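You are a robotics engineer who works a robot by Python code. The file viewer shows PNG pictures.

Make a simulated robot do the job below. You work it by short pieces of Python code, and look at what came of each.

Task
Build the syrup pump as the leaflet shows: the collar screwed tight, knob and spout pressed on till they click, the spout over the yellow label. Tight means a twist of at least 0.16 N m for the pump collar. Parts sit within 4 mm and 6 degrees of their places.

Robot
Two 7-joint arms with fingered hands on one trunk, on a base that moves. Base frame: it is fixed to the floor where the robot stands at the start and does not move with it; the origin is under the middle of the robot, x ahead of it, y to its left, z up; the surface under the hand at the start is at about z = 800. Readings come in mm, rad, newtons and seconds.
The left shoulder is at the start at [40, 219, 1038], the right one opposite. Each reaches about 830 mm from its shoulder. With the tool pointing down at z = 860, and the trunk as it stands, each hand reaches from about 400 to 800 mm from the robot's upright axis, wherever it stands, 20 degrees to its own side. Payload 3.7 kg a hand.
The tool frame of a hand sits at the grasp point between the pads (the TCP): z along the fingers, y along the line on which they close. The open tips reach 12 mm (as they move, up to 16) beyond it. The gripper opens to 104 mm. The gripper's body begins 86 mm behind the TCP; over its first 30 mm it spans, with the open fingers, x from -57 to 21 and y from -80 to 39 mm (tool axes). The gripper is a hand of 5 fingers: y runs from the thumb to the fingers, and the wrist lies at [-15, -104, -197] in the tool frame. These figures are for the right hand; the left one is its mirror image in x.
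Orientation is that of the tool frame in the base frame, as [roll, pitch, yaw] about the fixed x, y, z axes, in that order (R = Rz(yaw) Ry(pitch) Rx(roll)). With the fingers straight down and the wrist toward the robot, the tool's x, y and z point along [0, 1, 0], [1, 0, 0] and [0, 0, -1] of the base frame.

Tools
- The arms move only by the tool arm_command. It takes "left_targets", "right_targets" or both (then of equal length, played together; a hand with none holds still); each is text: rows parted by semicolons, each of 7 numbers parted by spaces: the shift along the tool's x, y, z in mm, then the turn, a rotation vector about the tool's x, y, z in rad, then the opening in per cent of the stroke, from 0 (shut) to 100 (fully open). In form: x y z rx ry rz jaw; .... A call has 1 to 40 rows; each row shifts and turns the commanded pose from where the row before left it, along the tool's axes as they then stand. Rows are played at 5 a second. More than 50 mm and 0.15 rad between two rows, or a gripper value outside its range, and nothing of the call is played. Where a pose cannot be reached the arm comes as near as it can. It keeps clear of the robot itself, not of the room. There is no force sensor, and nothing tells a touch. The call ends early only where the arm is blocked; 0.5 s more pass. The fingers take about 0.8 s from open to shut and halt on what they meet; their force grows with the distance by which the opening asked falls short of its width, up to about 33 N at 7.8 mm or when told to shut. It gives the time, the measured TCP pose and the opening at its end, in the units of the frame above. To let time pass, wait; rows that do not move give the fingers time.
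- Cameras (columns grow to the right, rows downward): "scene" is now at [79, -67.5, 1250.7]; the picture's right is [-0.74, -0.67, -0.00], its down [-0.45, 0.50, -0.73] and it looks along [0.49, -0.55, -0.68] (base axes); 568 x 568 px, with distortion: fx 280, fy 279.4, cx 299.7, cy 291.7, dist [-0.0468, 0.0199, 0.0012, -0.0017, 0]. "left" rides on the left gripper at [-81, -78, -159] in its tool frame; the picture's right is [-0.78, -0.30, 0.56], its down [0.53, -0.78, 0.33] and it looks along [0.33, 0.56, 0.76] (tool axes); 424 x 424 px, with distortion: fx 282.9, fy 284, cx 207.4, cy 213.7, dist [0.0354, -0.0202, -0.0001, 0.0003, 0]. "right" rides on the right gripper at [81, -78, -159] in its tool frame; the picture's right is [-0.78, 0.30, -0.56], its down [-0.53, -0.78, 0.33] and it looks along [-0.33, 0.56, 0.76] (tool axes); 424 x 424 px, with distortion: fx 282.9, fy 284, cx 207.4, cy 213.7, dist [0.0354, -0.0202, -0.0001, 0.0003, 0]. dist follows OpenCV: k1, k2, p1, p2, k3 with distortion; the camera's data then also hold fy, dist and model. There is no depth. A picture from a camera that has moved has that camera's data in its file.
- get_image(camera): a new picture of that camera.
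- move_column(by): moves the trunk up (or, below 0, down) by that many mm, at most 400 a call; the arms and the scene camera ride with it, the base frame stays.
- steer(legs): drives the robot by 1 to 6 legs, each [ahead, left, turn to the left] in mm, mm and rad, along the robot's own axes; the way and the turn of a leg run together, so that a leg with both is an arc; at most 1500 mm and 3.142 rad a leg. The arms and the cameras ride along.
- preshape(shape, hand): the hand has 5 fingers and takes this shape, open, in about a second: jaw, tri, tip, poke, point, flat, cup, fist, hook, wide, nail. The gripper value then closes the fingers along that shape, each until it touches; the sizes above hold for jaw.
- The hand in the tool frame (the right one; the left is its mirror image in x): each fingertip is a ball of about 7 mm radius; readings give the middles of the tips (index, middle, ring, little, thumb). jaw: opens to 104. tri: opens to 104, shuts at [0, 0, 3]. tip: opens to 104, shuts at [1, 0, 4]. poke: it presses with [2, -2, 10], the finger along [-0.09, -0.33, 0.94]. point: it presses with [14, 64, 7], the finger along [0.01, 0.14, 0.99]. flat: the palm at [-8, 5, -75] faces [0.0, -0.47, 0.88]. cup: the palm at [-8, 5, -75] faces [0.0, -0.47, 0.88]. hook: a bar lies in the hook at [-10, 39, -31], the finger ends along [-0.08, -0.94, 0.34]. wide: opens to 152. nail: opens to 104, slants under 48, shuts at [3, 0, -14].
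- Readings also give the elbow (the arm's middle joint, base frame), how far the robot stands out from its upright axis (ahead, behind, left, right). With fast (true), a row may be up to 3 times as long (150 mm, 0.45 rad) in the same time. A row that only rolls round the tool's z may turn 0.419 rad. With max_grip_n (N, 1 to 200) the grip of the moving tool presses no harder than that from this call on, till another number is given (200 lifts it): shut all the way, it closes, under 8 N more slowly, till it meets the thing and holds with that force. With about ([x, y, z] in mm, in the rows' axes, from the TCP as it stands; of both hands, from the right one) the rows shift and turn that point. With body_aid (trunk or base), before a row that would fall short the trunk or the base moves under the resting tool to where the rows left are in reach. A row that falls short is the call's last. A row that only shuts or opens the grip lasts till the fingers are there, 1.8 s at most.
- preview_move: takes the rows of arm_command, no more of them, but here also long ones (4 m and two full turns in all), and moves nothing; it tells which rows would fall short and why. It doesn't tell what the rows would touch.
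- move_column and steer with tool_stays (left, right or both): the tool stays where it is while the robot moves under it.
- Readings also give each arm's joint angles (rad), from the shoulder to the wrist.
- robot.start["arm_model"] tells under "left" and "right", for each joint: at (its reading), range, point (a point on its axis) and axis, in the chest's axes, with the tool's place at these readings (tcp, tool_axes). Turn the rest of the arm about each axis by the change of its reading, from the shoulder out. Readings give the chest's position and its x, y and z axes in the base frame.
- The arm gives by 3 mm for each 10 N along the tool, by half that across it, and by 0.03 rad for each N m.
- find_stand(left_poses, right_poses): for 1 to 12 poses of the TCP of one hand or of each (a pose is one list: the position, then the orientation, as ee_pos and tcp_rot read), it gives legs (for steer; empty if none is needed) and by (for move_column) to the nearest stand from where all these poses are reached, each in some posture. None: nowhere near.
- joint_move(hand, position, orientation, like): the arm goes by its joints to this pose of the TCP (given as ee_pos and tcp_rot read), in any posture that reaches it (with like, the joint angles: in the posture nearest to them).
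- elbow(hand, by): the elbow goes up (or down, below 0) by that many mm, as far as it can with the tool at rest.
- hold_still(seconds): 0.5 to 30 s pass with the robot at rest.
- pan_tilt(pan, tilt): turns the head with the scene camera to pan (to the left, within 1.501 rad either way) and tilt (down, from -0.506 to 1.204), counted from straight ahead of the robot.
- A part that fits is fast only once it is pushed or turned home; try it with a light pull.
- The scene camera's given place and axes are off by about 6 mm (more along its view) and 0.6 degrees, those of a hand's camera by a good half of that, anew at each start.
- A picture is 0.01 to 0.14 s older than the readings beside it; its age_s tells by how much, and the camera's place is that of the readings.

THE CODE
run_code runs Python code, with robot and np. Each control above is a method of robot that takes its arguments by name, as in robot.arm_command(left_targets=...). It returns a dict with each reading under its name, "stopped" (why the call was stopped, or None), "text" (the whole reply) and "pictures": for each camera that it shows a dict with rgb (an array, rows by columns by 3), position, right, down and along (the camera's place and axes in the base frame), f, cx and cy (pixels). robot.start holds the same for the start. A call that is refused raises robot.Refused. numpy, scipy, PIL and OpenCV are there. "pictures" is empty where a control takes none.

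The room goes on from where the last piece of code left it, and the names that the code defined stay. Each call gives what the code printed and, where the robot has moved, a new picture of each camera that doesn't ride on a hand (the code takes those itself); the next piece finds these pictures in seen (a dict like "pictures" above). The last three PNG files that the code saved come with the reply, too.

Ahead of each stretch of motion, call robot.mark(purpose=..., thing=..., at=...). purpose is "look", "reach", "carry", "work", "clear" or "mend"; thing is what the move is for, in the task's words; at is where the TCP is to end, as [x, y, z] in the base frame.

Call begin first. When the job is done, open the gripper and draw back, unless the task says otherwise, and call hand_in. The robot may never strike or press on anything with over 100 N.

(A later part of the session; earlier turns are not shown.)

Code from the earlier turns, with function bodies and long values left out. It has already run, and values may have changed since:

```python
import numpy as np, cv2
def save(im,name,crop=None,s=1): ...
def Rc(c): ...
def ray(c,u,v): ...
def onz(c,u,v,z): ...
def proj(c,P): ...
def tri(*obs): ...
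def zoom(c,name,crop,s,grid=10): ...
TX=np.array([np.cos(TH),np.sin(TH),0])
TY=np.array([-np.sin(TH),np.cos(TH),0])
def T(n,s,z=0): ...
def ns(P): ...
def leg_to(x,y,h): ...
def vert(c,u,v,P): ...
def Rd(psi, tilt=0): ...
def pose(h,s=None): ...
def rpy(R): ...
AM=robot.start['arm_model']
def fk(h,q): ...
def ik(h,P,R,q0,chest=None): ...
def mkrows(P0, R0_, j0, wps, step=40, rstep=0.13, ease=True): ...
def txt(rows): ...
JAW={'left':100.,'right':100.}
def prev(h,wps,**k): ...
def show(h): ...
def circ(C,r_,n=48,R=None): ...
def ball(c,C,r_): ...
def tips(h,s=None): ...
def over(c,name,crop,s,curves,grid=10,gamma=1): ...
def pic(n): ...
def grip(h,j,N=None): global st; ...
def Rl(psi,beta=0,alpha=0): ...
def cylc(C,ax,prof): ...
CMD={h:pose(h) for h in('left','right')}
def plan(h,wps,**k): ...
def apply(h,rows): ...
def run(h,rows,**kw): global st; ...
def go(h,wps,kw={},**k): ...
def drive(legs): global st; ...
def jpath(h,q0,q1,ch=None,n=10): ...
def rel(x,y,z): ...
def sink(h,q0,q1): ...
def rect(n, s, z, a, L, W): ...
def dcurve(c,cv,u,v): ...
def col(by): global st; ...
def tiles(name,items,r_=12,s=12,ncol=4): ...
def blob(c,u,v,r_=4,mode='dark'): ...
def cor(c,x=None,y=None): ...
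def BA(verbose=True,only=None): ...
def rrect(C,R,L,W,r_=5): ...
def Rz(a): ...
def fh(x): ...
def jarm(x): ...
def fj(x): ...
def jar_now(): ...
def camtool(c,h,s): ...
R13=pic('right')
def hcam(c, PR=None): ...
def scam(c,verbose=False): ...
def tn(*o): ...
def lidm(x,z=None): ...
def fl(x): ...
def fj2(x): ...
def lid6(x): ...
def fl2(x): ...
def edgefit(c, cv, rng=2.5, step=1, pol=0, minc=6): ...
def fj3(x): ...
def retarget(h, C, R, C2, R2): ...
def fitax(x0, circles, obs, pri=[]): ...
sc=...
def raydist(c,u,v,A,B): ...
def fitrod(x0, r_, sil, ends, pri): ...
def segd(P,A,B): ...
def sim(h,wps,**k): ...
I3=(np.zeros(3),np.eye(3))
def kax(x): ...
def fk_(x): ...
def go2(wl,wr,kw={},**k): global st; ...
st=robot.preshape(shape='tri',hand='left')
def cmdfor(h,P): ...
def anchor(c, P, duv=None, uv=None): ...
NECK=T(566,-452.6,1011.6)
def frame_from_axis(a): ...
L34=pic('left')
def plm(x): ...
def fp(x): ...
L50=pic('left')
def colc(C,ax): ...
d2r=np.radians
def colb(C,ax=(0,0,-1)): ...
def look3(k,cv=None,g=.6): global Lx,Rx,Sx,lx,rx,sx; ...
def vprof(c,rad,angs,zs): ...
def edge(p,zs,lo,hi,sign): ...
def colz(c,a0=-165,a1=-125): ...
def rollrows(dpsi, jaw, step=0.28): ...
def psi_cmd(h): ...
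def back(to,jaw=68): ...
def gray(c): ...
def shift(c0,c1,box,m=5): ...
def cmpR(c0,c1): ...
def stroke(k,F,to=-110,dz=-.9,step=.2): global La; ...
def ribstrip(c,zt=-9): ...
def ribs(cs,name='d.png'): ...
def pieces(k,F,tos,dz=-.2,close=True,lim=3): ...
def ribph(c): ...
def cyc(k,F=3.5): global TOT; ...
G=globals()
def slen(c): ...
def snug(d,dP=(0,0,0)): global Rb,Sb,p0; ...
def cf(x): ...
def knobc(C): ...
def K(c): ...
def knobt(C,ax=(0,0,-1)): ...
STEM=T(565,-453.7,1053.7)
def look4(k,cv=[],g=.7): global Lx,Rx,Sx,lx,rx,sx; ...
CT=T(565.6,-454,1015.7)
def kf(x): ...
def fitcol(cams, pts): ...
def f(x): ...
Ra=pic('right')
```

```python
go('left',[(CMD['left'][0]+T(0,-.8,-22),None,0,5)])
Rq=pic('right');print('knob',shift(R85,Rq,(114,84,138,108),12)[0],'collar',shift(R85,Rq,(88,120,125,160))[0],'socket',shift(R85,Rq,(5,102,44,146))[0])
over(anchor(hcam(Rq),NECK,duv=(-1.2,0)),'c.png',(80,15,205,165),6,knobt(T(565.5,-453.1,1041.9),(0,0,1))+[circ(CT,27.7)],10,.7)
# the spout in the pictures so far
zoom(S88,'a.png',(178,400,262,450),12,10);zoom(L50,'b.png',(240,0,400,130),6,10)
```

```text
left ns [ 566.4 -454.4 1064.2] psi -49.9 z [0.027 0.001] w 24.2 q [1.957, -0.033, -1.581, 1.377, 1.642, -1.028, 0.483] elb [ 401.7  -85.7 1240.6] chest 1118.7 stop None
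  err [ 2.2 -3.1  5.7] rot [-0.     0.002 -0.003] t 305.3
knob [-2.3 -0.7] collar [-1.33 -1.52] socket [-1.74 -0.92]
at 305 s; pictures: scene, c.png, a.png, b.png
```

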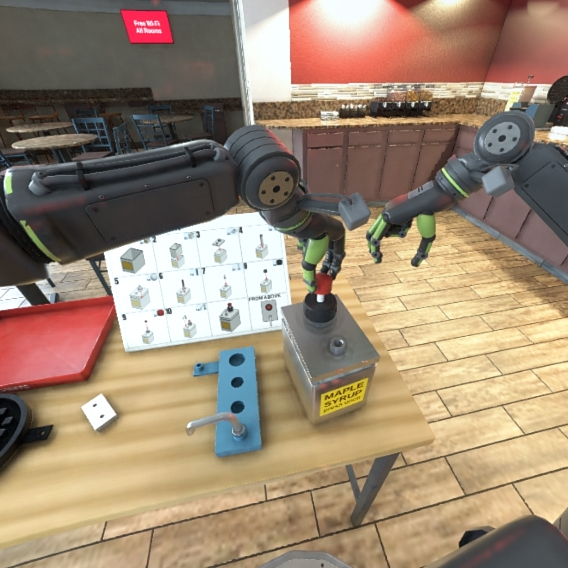

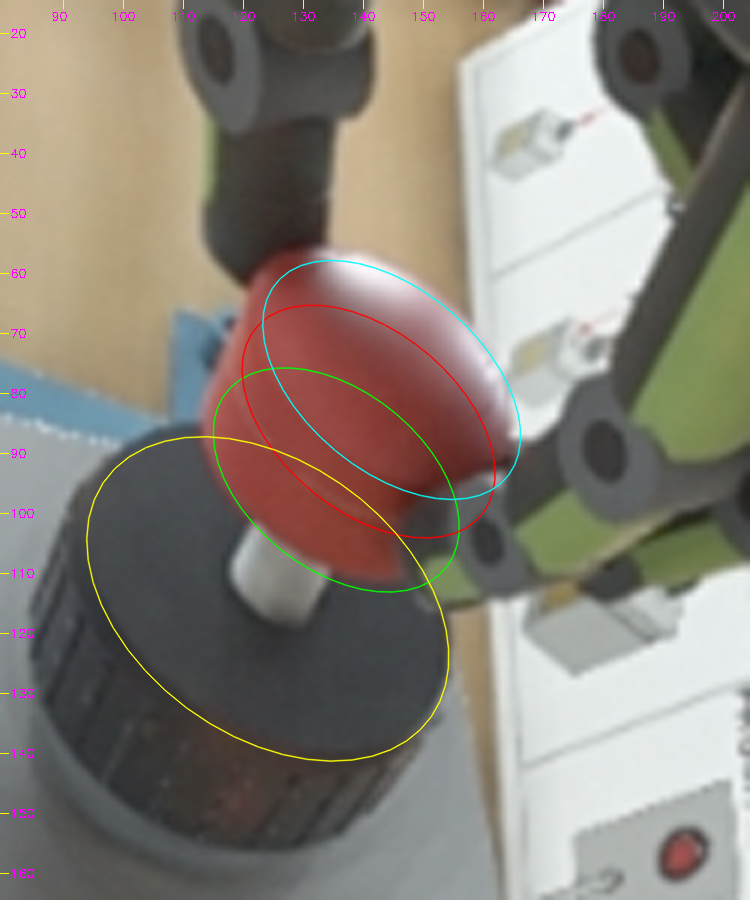

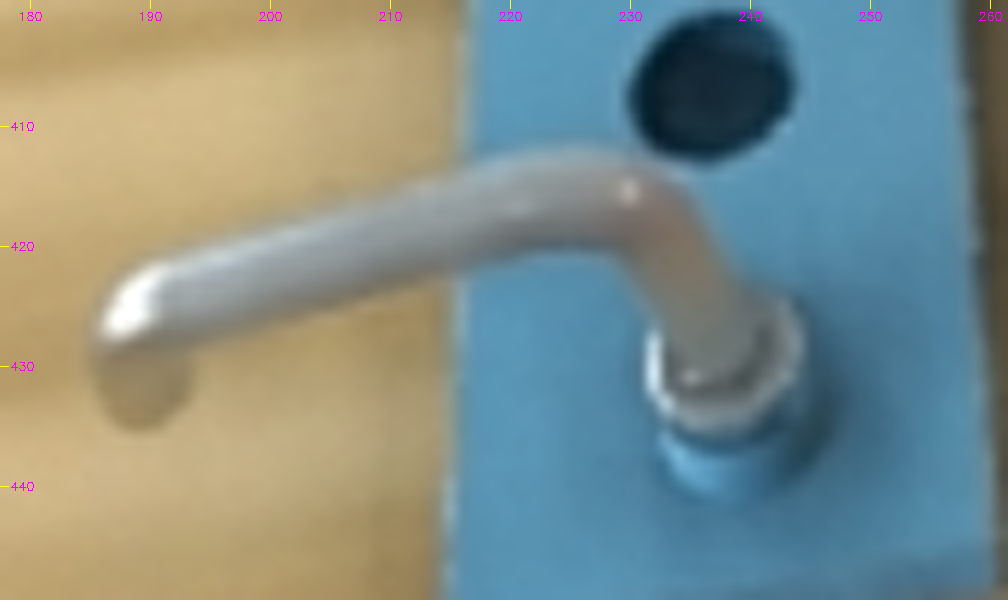

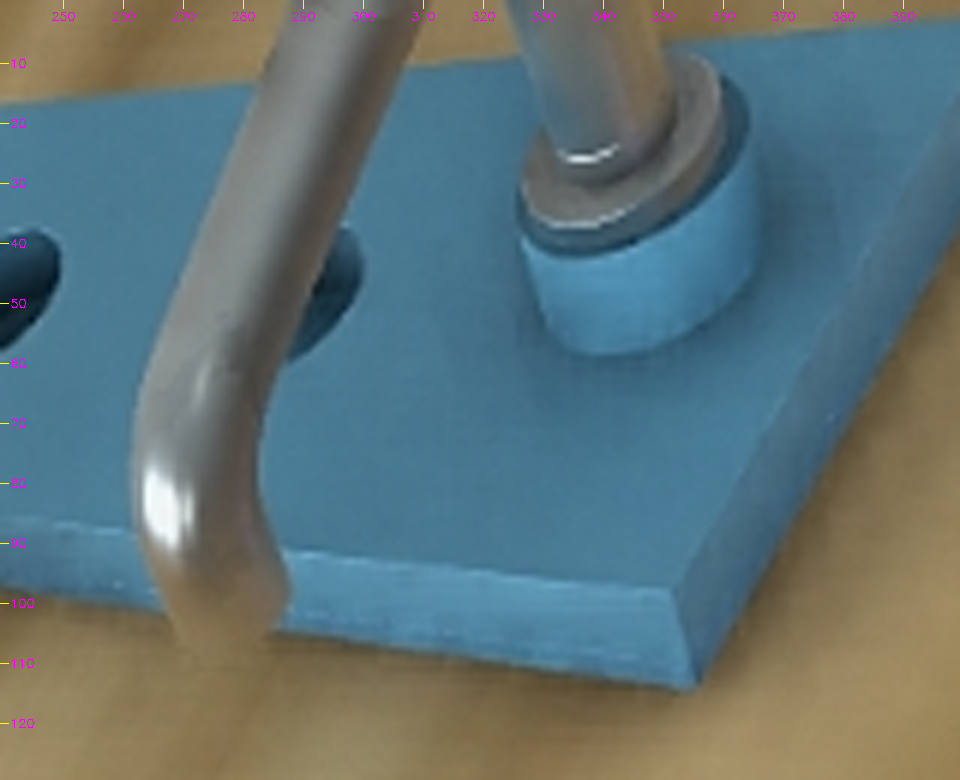

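```python
sn=scam(S88);lb50=hcam(L50,pose('left',L50['st']));lb50=anchor(lb50,T(449,-267,840),duv=(-2.1,-.5))
p,e=tri((sn,237.7,429.3),(lb50,342.5,23));print('flange top',ns(p),e)
p2,e=tri((sn,189.6,432.3),(lb50,277.7,102.5));print('tip',ns(p2),e)
p3,e=tri((sn,190.3,426),(lb50,272,76));print('bend2',ns(p3),e)
def onplane(c,u,v,P0,nrm):
    o,d=ray(c,u,v);return o+d*((P0-o)@nrm)/(d@nrm)
dv=(p2+p3)/2-p;dv[2]=0;dv/=np.linalg.norm(dv);nrm=np.cross([0,0,1],dv);print('yaw',np.degrees(np.arctan2(dv@TY,dv@TX)))
for uv in [(237.7,429.3),(235,423),(232,418),(229,416),(225,415.7),(220,416.7),(210,419.7),(200,422.6),(192,425),(189.5,427.5),(189.6,432.3)]:
    q=onplane(sn,*uv,p,nrm);print(uv,round((q-p)@dv,1),round(q[2],1))
print('pipe width',[np.linalg.norm(onz(lb50,325.5,5,855)-onz(lb50,349.5,2,855))])
# older pictures that show the spout whole
for k in [k for k in G if k[0] in 'LR' and k[1:].isdigit() and isinstance(G[k],dict)]:
    c=G[k]
    try:
        uv=proj(c,np.array([p,p3,p+[0,0,55]]));dd=(np.array([p,p3])-c['position'])@c['along']
        if (uv>5).all() and (uv<419).all() and (dd>0).all(): print(k,uv.round(0).tolist(),dd.round(0),ns(c['position']))
    except Exception as ex: pass
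```

```text
flange top [ 453.8 -274.9  840.4] [0.4, 0.4]
tip [ 457.7 -196.8  859.3] [0.8, 0.8]
bend2 [ 458.1 -202.7  877.1] [0.1, 0.1]
yaw 86.82931014542763
(237.7, 429.3) -0.0 839.5
(235, 423) 0.9 863.4
(232, 418) 2.9 881.9
(229, 416) 6.5 889.9
(225, 415.7) 12.5 892.9
(220, 416.7) 20.7 892.3
(210, 419.7) 37.8 887.8
(200, 422.6) 54.9 883.6
(192, 425) 68.8 879.9
(189.5, 427.5) 74.6 873.1
(189.6, 432.3) 78.6 856.8
pipe width [np.float64(16.66026451565994)]
R0 [[43.0, 279.0], [12.0, 231.0], [48.0, 273.0]] [409. 376.] [ 373.2 -301.5 1314.3]
R2 [[283.0, 341.0], [273.0, 325.0], [304.0, 342.0]] [620. 571.] [ 272.2  205.8 1313.3]
R7 [[328.0, 375.0], [207.0, 212.0], [127.0, 110.0]] [452. 401.] [ 794.   927.6 1098.8]
R8 [[311.0, 352.0], [179.0, 174.0], [89.0, 64.0]] [447. 396.] [ 791.6  927.3 1095. ]
R9 [[354.0, 413.0], [256.0, 279.0], [186.0, 186.0]] [462. 410.] [ 792.6  927.  1114.6]
R11 [[136.0, 190.0], [165.0, 159.0], [148.0, 177.0]] [528. 544.] [ 443.8 -568.5 1301.2]
R12 [[134.0, 177.0], [167.0, 143.0], [147.0, 161.0]] [468. 484.] [ 461.3 -548.4 1243. ]
R13 [[168.0, 134.0], [208.0, 93.0], [190.0, 107.0]] [367. 384.] [ 460.9 -548.2 1111.4]
R14 [[152.0, 154.0], [189.0, 117.0], [170.0, 133.0]] [409. 425.] [ 460.4 -547.7 1166.6]
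R26 [[23.0, 193.0], [35.0, 144.0], [25.0, 178.0]] [459. 460.] [ 458.4 -489.8 1344.3]
R27 [[22.0, 185.0], [35.0, 134.0], [24.0, 169.0]] [440. 440.] [ 461.2 -491.9 1319.5]
R28 [[30.0, 133.0], [48.0, 64.0], [35.0, 103.0]] [325. 326.] [ 458.  -490.7 1169. ]
R29 [[14.0, 157.0], [24.0, 89.0], [15.0, 131.0]] [344. 341.] [ 457.2 -477.3 1209.9]
L34 [[326.0, 293.0], [293.0, 410.0], [304.0, 283.0]] [214. 170.] [ 399.2 -257.8 1072.7]
L36 [[327.0, 295.0], [294.0, 413.0], [305.0, 284.0]] [212. 168.] [ 399.9 -258.5 1071.5]
at 305 s; pictures: none, as the robot has not moved
```

```python
SP0=p.copy();SPD=dv.copy()
prof=np.array([(0,0),(0,20),(0.5,35),(2.5,44),(6.5,50),(12.5,52.5),(20.7,52),(38,48),(55,43.5),(68.8,39.5),(74.6,33),(78.6,17)])
def spc(F,d,up=np.array([0,0,1.]),r_=8):
    c=np.array([F+d*a+up*b for a,b in prof]);return [c]+cylc(F,up,[(0,12.2),(20,r_),(35,r_)])
l34=hcam(L34,pose('left',L34['st']));over(l34,'a.png',(250,240,370,424),5,spc(SP0,SPD),10,.8)
r13=hcam(R13,pose('right',R13['st']));over(r13,'b.png',(150,75,230,155),11,spc(SP0,SPD),10,.8)
for h,pa,pb in (('right',-3,97),('right',-18,82),('left',-183,-83),('left',-165,-65)):
    q=np.array(st[h+'_joint angles'])
    if h=='left':
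        for ps in np.linspace(-50,pa,6): q,e,el,wr=ik(h,T(454,-275,1000),Rd(d2r(ps)),q)
    else:
        for ps in np.linspace(60,pa,4): q,e,el,wr=ik(h,T(454,-400,1080),Rd(d2r(ps)),q)
    q,e,el,wr=ik(h,T(454,-275,870),Rd(d2r(pa)),q);print(h,pa,q,e,el,wr)
    for ps in np.linspace(pa,pb,4): q,e,el,wr=ik(h,T(470,-400,1080),Rd(d2r(ps)),q)
    q,e,el,wr=ik(h,T(488,-461,1020),Rd(d2r(pb)),q);print(h,pb,q,e,el,wr)
print(np.array(AM['right']['range']).T)
```

```text
right -3 [ 1.48  0.24 -1.69  2.21  0.87 -1.87  2.11] 0.0 [ 484.4 -544.  1088.2] [ 348.9 -284.6 1067.2]
right 97 [ 1.22  1.04 -0.78  2.01  1.99 -1.54 -0.56] 0.0 [ 369.4 -772.5 1073.3] [ 515.7 -562.8 1217.3]
right -18 [ 1.63  0.13 -1.8   2.13  1.09 -1.85  2.43] 0.0 [ 485.2 -509.4 1131.7] [ 350.  -257.1 1067.3]
right 82 [ 1.43  1.18 -1.04  2.11  1.95 -1.33 -0.34] 0.0 [ 341.9 -796.7 1109.4] [ 488.4 -566.5 1217.3]
left -183 [ 1.44  0.12 -1.56  1.4   2.03 -1.83 -1.98] 0.0 [ 418.6  -37.1 1077.4] [ 557.5 -295.4 1067.2]
left -83 [ 2.31 -0.12 -2.1   1.51  2.83 -0.57 -0.63] 0.0 [ 352.6 -118.6 1322.5] [ 490.1 -355.5 1217.1]
left -165 [ 1.38  0.21 -1.47  1.46  2.02 -1.72 -1.71] 0.0 [ 409.4   -9.9 1060.8] [ 558.8 -262.4 1067.2]
left -65 [ 1.89  0.02 -1.58  1.63  1.64 -0.95  0.42] 0.0 [ 410.3  -70.3 1217.6] [ 457.5 -360.  1217.1]
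[[-1.15192 -0.40143 -2.56563  0.03491 -2.86234 -2.00713 -3.00197]
 [ 2.96706  2.56563  2.56563  2.51327  2.86234  2.00713  3.00197]]
at 305 s; pictures: a.png, b.png
```

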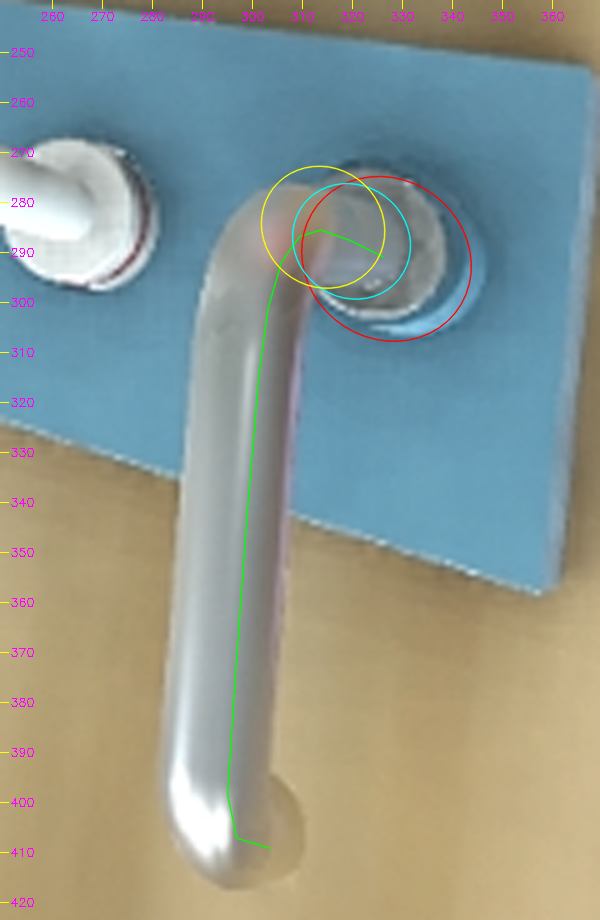

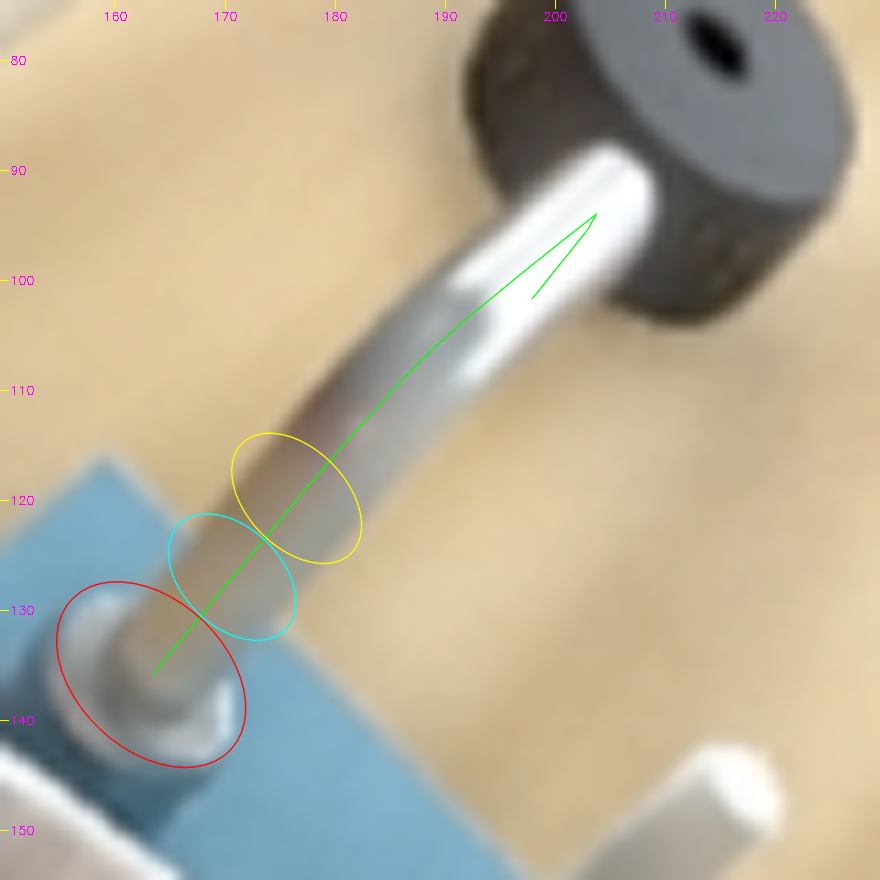

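```python
for k in range(28,41):
    c=G.get('L%d'%k)
    if c and 'st' in c: s_=c['st'];print(k,s_['time_s'],s_['left_grip_width'],[s_['left_fingertips'][i] for i in (0,1,4)],ns(pose('left',s_)[0]))
P0=CMD['left'][0].copy()
wps=[(P0+T(0,0,32),Rd(d2r(-54)),55,20),(T(545,-400,1110),Rd(d2r(-78)),52,36),(T(490,-310,1060),Rd(d2r(-125)),50,36),(T(456,-274,985),Rd(d2r(-165)),48,36),(T(453,-273,930),Rd(d2r(-183)),46,30)]
JAW0=JAW['left'];JAW['left']=55
sim('left',wps,rstep=.145);prev('left',wps,rstep=.145);JAW['left']=JAW0
```

```text
28 142.9 44.3 [[-9.4, 30.1, 3.9], [9.3, 30.0, 4.0], [1.0, -31.2, 4.1]] [ 567.7 -276.   938.8]
29 145.4 17.6 [[-9.0, 15.9, 4.0], [7.8, 14.3, 3.7], [-0.6, -19.7, 3.0]] [ 567.8 -277.8  910.6]
30 147.2 15.8 [[-9.0, 15.9, 4.0], [8.8, 13.0, 3.9], [-0.6, -19.7, 3.0]] [ 567.4 -277.5  936.5]
31 151.3 15.7 [[-9.0, 15.9, 4.0], [9.1, 14.3, 4.4], [-0.6, -19.7, 3.0]] [ 566.5 -452.9 1125.8]
32 153.5 15.7 [[-9.0, 15.9, 4.0], [9.1, 14.3, 4.4], [-0.6, -19.7, 3.0]] [ 568.7 -452.2 1104.8]
33 157.3 42.5 [[-9.6, 28.3, 3.4], [8.3, 27.7, 3.9], [0.3, -29.2, 3.3]] [ 566.3 -452.2 1023.6]
34 160.6 35.7 [[-9.2, 25.4, 4.0], [9.2, 24.7, 4.8], [0.0, -26.6, 2.4]] [ 508.8 -273.4  913.6]
35 163.6 5.0 [[-8.8, 8.2, 3.8], [8.5, 6.9, 3.8], [-0.7, -12.4, 3.6]] [ 511.7 -273.8  886.9]
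36 165.3 5.1 [[-8.8, 8.2, 3.8], [8.5, 6.9, 3.8], [-0.7, -12.4, 3.6]] [ 511.4 -275.   912.4]
37 169.3 4.6 [[-8.8, 8.2, 3.8], [8.5, 6.9, 3.8], [-0.7, -12.4, 3.6]] [ 566.4 -453.8 1099.3]
38 171.4 5.0 [[-8.8, 8.2, 3.8], [8.5, 6.9, 3.8], [-0.7, -12.4, 3.6]] [ 565.6 -453.1 1079.9]
39 176.0 40.7 [[-9.4, 28.3, 3.5], [8.4, 27.9, 3.9], [0.1, -28.2, 3.1]] [ 565.4 -453.1 1091.9]
40 180.5 81.9 [[-8.0, 48.0, 3.9], [8.2, 49.2, 3.4], [0.7, -49.1, 3.1]] [454.3 -78.8 858.6]
21 [ 1.43  0.11 -1.35  1.42  2.03 -2.   -1.86] 0.0 [ 419.1  -38.6 1079. ] [ 556.5 -293.4 1127.2] {'neck': 195, 'lidFL': 225, 'lidFR': 298, 'sock': 230, 'lidBL': 191}
21 every row is in reach
left fingertips at the last pose, as now bent (base frame): [[311.0, -404.0, 928.0], [305.0, -421.0, 929.0], [320.0, -445.0, 993.0], [316.0, -456.0, 999.0], [349.0, -430.0, 929.0]]
at 305 s; pictures: scene
```

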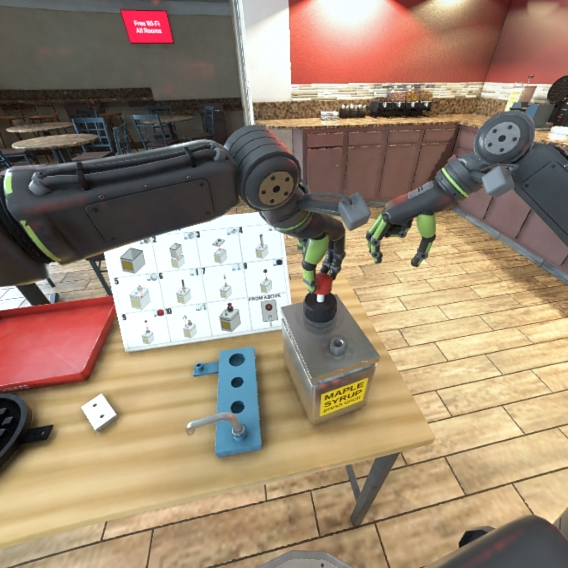

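```python
robot.mark(purpose='clear',thing='knob',at=[float(v) for v in T(566,-454,1096)])
run('left',[[0,0,0,0,0,0,52]])
robot.mark(purpose='reach',thing='spout',at=[float(v) for v in T(454,-275,870)])
P0=CMD['left'][0].copy()
wps=[(P0+T(0,0,32),Rd(d2r(-55)),52,20),(T(545,-400,1108),Rd(d2r(-78)),50,36),(T(490,-310,1055),Rd(d2r(-120)),46,36),(T(457,-276,980),Rd(d2r(-155)),42,36),(T(452,-272,925),Rd(d2r(-170)),40,30)]
sim('left',wps,rstep=.145);go('left',wps,rstep=.145)
L90=pic('left');S90=pic('scene');R90=pic('right');l90=hcam(L90);s90=scam(S90)
over(l90,'a.png',(0,0,424,424),2,spc(SP0,SPD,r_=7),50,.9)
over(l90,'b.png',(190,200,360,370),6,spc(SP0,SPD,r_=7),10,.9)
over(anchor(hcam(R90),NECK,duv=(-1.2,0)),'c.png',(0,15,205,215),5,knobt(T(565.5,-453.1,1041.9),(0,0,1))+[circ(CT,27.7)]+list(sc),10,.7)
```

```text
left ns [ 565.7 -453.6 1060.7] psi -50.0 z [0.023 0.005] w 54.4 q [1.953, -0.035, -1.583, 1.377, 1.641, -1.028, 0.485] elb [ 403.7  -85.8 1235.3] chest 1118.6 stop None
  err [ 1.5 -2.3  2.2] rot [ 0.005  0.002 -0.001] t 306.5
20 [ 1.41  0.18 -1.34  1.47  2.05 -1.88 -1.68] 0.0 [ 413.8  -17.3 1073.7] [ 557.5 -268.6 1122.2] {'neck': 213, 'lidFL': 235, 'lidFR': 315, 'sock': 246, 'lidBL': 200}
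left ns [ 453.4 -274.5  926.4] psi -169.9 z [-0.003  0.003] w 41.7 q [1.494, 0.187, -1.457, 1.457, 2.124, -1.805, -1.73] elb [ 413.2  -15.1 1102. ] chest 1123.4 stop None
  err [ 1.4 -2.5  1.4] rot [-0.003 -0.004 -0.002] t 311.0
at 311 s; pictures: scene, a.png, b.png, c.png
```

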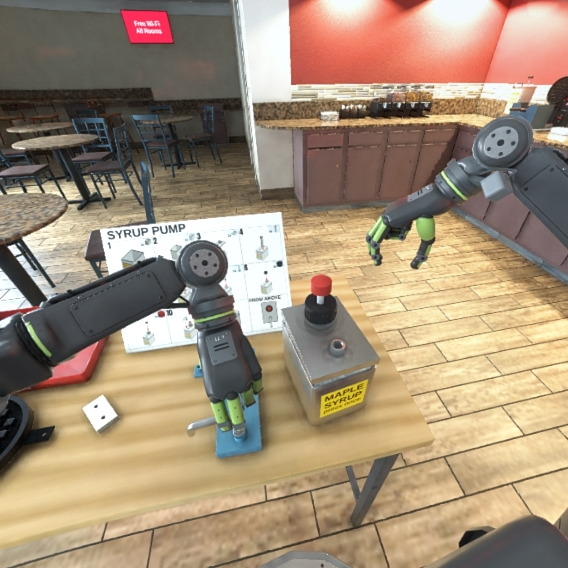

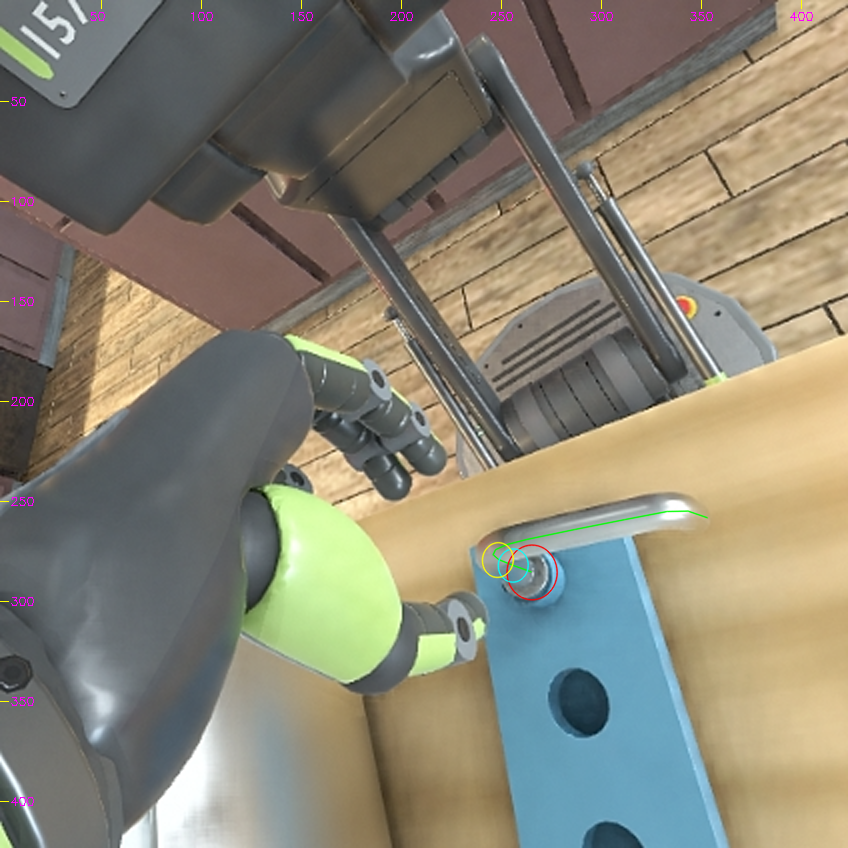

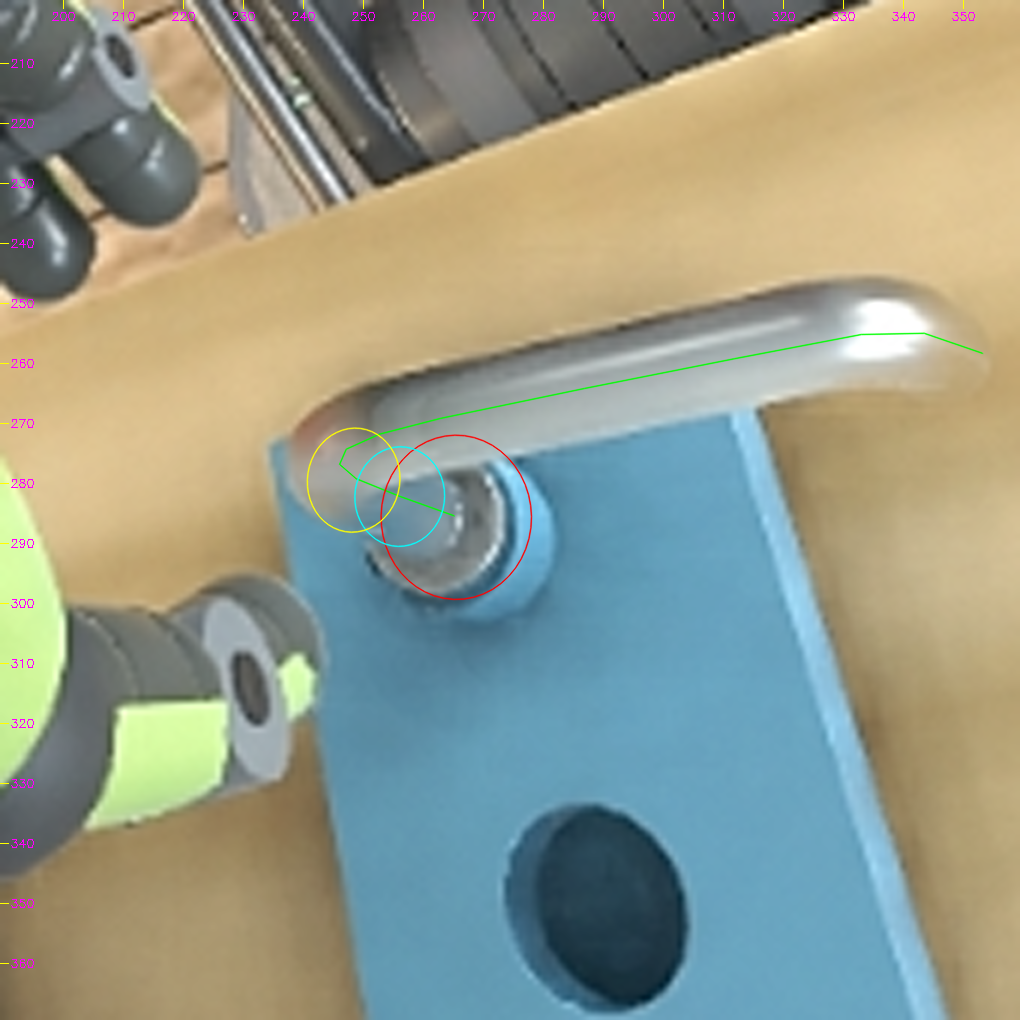

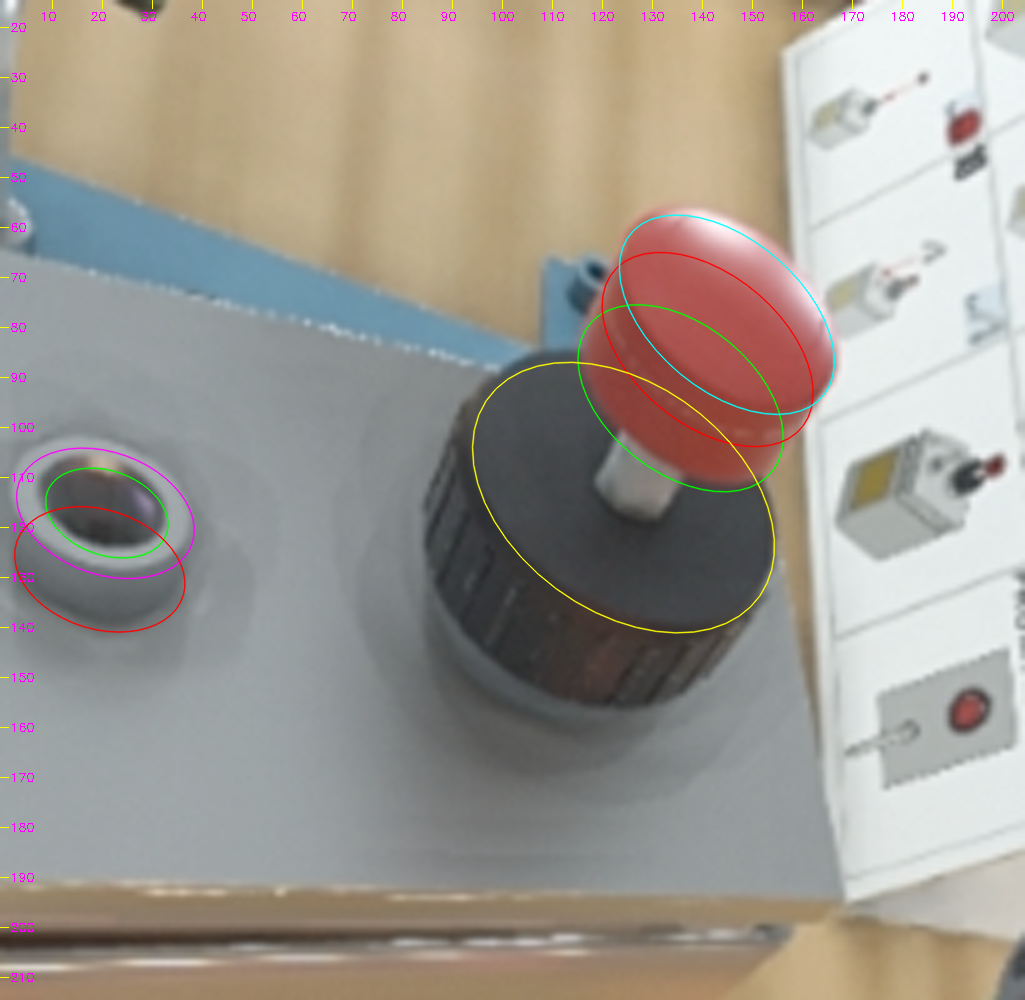

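```python
lq=anchor(l90,SP0,duv=(-2.4,-.3));l34q=anchor(l34,SP0,duv=(-2.4,-.5))
for obs in ([(sn,237.7,429.3),(lq,261.2,286)],[(sn,237.7,429.3),(lq,261.2,286),(lb50,342.5,23),(l34q,323.7,288.3)]):
    p,e=tri(*obs);print(ns(p),e)
print(ns(onz(lq,261.2,286,841)))
print(ns(onz(lq,246.5,278.5,878)))
print(st['left_fingertips'])
```

```text
[ 453.7 -275.8  840.7] [0.9, 0.9]
[ 454.  -275.9  840.2] [1.1, 0.8, 0.7, 0.6]
[ 454.2 -276.4  841. ]
[ 454.1 -273.2  878. ]
[[-8.4, 28.4, 4.2], [9.6, 28.4, 4.2], [25.1, -6.8, -54.8], [36.2, -7.9, -62.1], [-0.4, -29.1, 3.1]]
at 311 s; pictures: none, as the robot has not moved
```

```python
go('left',[(cmdfor('left',T(452.8,-275.9,869.5)),None,34,15)])
L91=pic('left');S91=pic('scene');l91=anchor(hcam(L91),SP0,duv=(-2.4,-.3));s91=scam(S91)
SP0=T(454,-275.8,840.5)
over(l91,'a.png',(160,190,360,340),5,spc(SP0,SPD,r_=7),10,.9)
over(s91,'b.png',(178,385,268,455),11,spc(SP0,SPD,r_=7),10,.9);print(st['left_fingertips'])
```

```text
left ns [ 452.8 -274.9  871.2] psi -169.6 z [-0.003  0.006] w 35.6 q [1.393, 0.185, -1.503, 1.442, 2.019, -1.747, -1.784] elb [ 408.1  -18.4 1070.2] chest 1123.4 stop None
  err [ 1.4 -1.5  3.1] rot [-0.002 -0.006 -0.006] t 312.6
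[[-8.6, 25.1, 4.1], [8.9, 24.9, 3.3], [25.1, -6.8, -54.8], [36.2, -7.9, -62.1], [-0.6, -26.5, 3.3]]
at 313 s; pictures: scene, a.png, b.png
```

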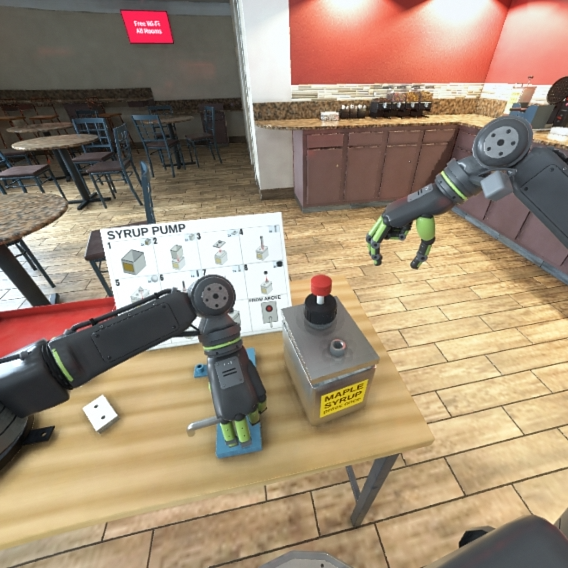

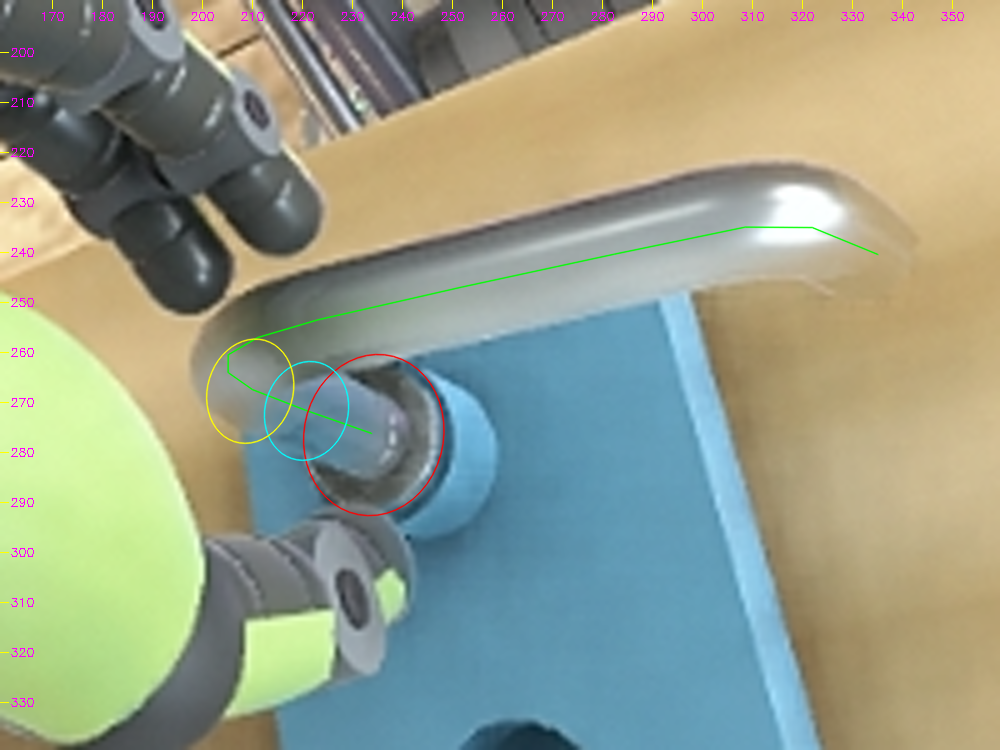

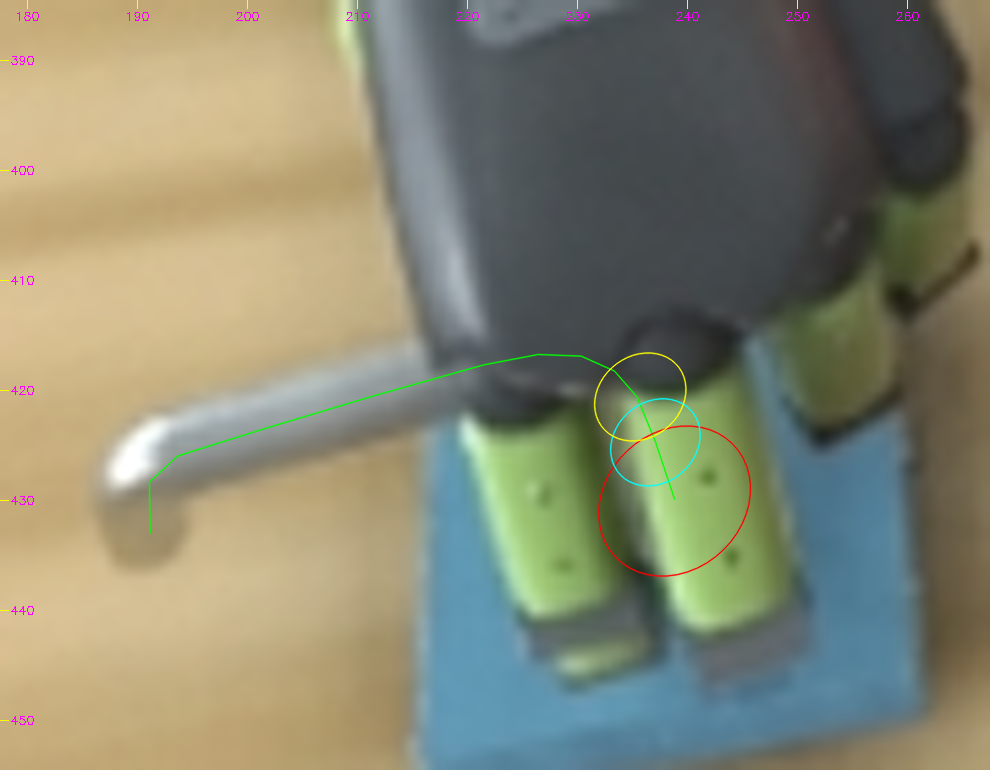

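```python
run('left',plan('left',[(CMD['left'][0]+T(0,-.6,-2.5),None,24)])+[[0,0,0,0,0,0,0]],max_grip_n=8)
L92=pic('left');print(st['left_fingertips']);PG=pose('left')
robot.mark(purpose='carry',thing='spout',at=[float(v) for v in T(488,-461,1018)])
go('left',[(CMD['left'][0]+T(0,0,32),None,0,7)])
L93=pic('left');S93=pic('scene');print(st['left_fingertips'])
Pg,Rg=PG;Ft=Rg.T@(SP0-Pg);Dt=Rg.T@SPD;Ut=Rg.T@np.array([0,0,1.]);print(Ft,Dt,Ut)
lt=anchor(hcam(L92,I3),Ft,duv=(-2.4,-.3))
over(lt,'a.png',(160,190,360,340),5,spc(Ft,Dt,Ut,r_=7),10,.9)
lt=anchor(hcam(L93,I3),Ft,duv=(-2.4,-.3))
over(lt,'b.png',(160,190,360,340),5,spc(Ft,Dt,Ut,r_=7),10,.9)
zoom(S93,'c.png',(170,380,270,460),10,10)
```

```text
left ns [ 452.4 -275.   868.9] psi -169.6 z [-0.003  0.006] w 0.4 q [1.389, 0.182, -1.504, 1.44, 2.018, -1.747, -1.785] elb [ 411.6  -17.5 1068.6] chest 1123.4 stop None
  err [ 1.  -1.   3.3] rot [-0.002 -0.006 -0.006] t 314.3
[[-8.6, 7.4, 4.3], [8.2, 7.8, 4.3], [24.9, -6.8, -57.1], [36.5, -8.2, -63.6], [-0.1, -12.3, 2.1]]
left ns [ 452.8 -277.1  899.5] psi -169.7 z [-0.002  0.004] w 1.6 q [1.44, 0.183, -1.475, 1.452, 2.068, -1.777, -1.751] elb [ 412.5  -15.1 1086.1] chest 1123.9 stop None
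  err [ 1.4 -3.1  1.9] rot [-0.002 -0.004 -0.005] t 316.0
[[-9.7, 6.8, 5.0], [9.3, 6.9, 2.9], [24.8, -4.6, -65.0], [36.2, -7.0, -69.3], [0.6, -11.7, 2.9]]
[ 1.26085388 -1.47740269 28.39062901] [-0.97223187 -0.23395593  0.00546086] [-0.00599996  0.00159262 -0.99998073]
at 316 s; pictures: scene, a.png, b.png, c.png
```

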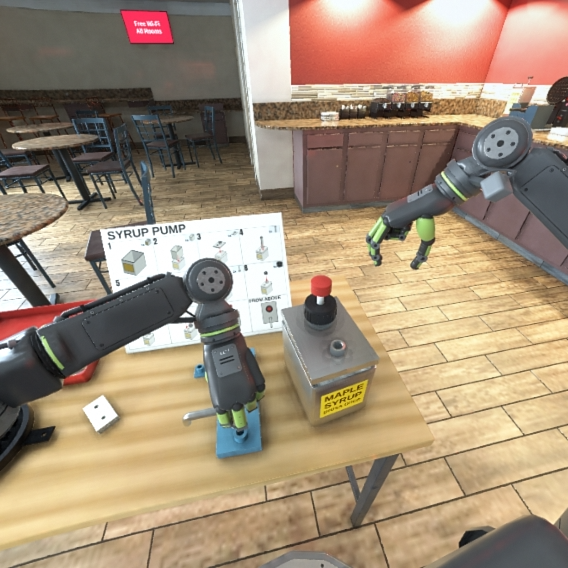

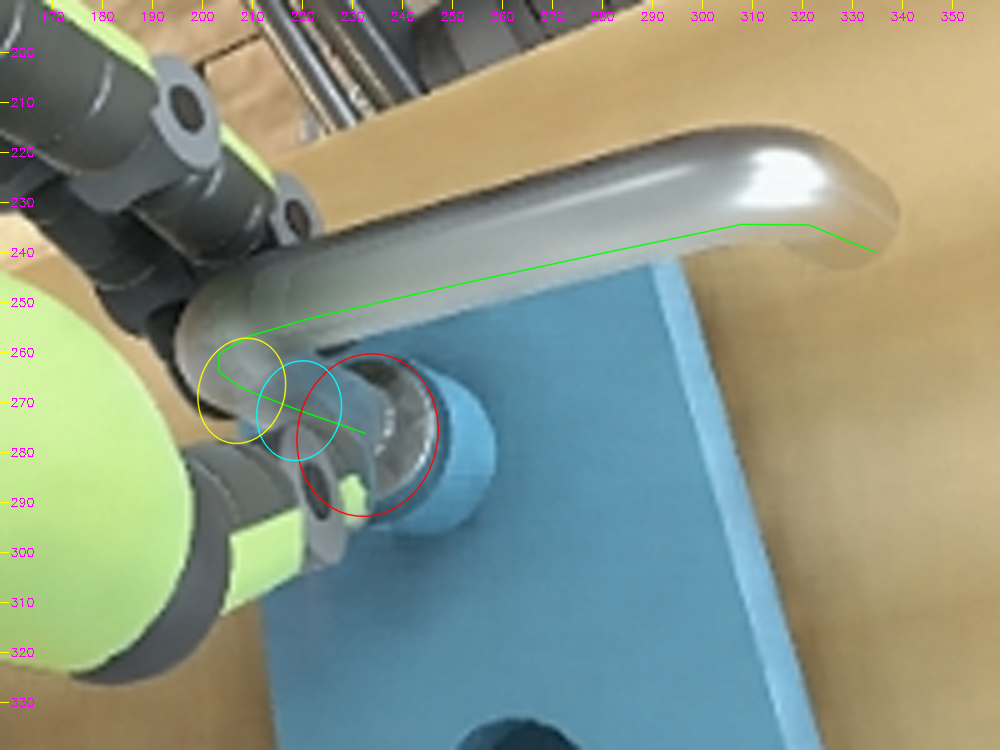

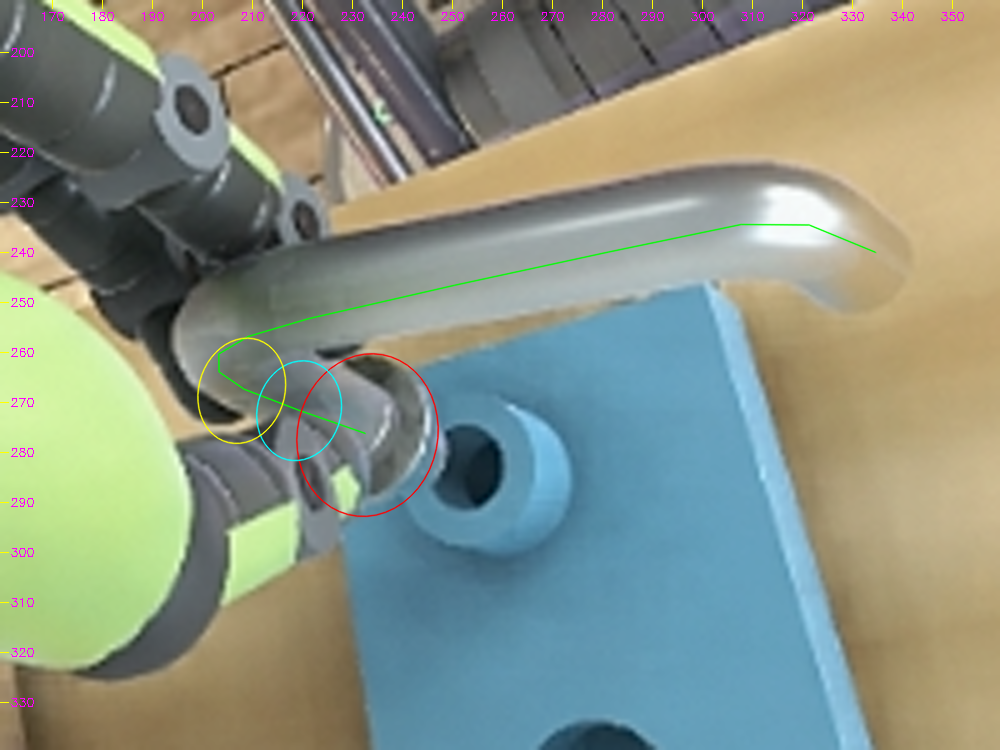

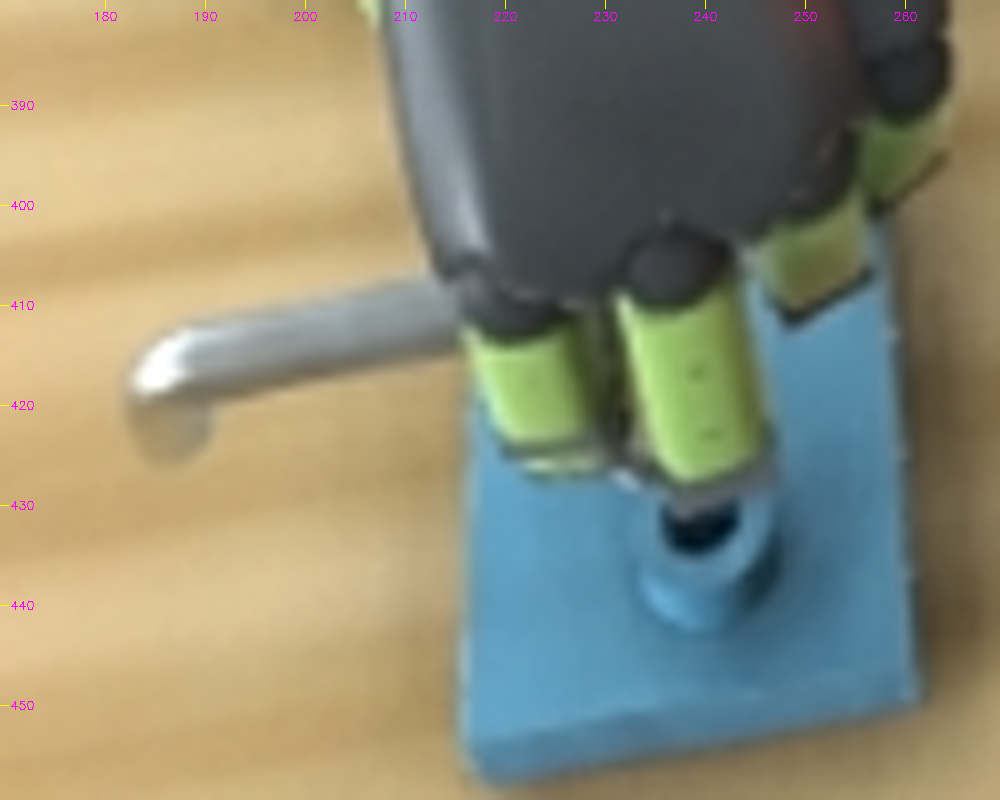

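```python
rq=anchor(hcam(R90),NECK,duv=(-1.2,0))
def ang(c,a,b,z): A=ns(onz(c,*a,z));B=ns(onz(c,*b,z));return round(np.degrees(np.arctan2(B[1]-A[1],B[0]-A[0])),1)
print('lid edges R',ang(rq,(0,190.7),(168.5,194.3),970.5),ang(rq,(0,64.3),(100,87.7),970.5),'L78',ang(l78,(418.5,265),(235,274),970.5),ang(l78,(391.5,141),(235,180.3),970.5))
Rp=Rd(d2r(-70))
wps=[(T(455,-282,955),Rd(d2r(-163)),0,25),(T(462,-320,1025),Rd(d2r(-138)),0,30),(T(474,-390,1055),Rd(d2r(-102)),0,30),(T(485.5,-457,1044),Rp,0,25)]
sim('left',wps,rstep=.12);go('left',wps,rstep=.12)
SK=T(487.3,-460.3,986.3)
def look5(k,cvf=None,g=.8):
    global Sx,Lx,Rx,sx,lx,rx
    Sx=pic('scene');Lx=pic('left');Rx=pic('right');globals().update({'S%d'%k:Sx,'L%d'%k:Lx,'R%d'%k:Rx})
    sx=anchor(scam(Sx),NECK,duv=(-.7,0));lx=anchor(hcam(Lx),SK,duv=(-2.1,-.8));rx=anchor(hcam(Rx),NECK,duv=(-1.2,0));globals().update({'s%d'%k:sx,'l%d'%k:lx,'r%d'%k:rx})
    P,R=pose('left');cv=spc(P+R@Ft,R@Dt,R@Ut,r_=7)[:2]+[circ(SK,12.2),circ(SK,8.3)]
    over(sx,'a.png',(300,270,400,380),8,cv,10,g);over(lx,'b.png',(170,190,370,340),5,cv,10,g);over(rx,'c.png',(0,0,150,160),6,cv,10,g)
look5(94)
```

```text
lid edges R 5.9 6.3 L78 5.0 4.9
20 [ 1.97  0.03 -1.62  1.6   1.82 -0.9   0.25] 0.0 [ 400.4  -67.3 1245.8] [ 463.9 -353.7 1241.1] {'neck': 204, 'lidFL': 223, 'lidFR': 306, 'sock': 236, 'lidBL': 186}
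left ns [ 487.9 -459.8 1046.3] psi -70.0 z [0.003 0.005] w 1.7 q [1.983, 0.026, -1.621, 1.588, 1.834, -0.897, 0.239] elb [ 398.7  -68.3 1248.8] chest 1123.1 stop None
  err [ 2.4 -2.8  2.3] rot [0.004 0.004 0.   ] t 320.5
at 320 s; pictures: scene, a.png, b.png, c.png
```

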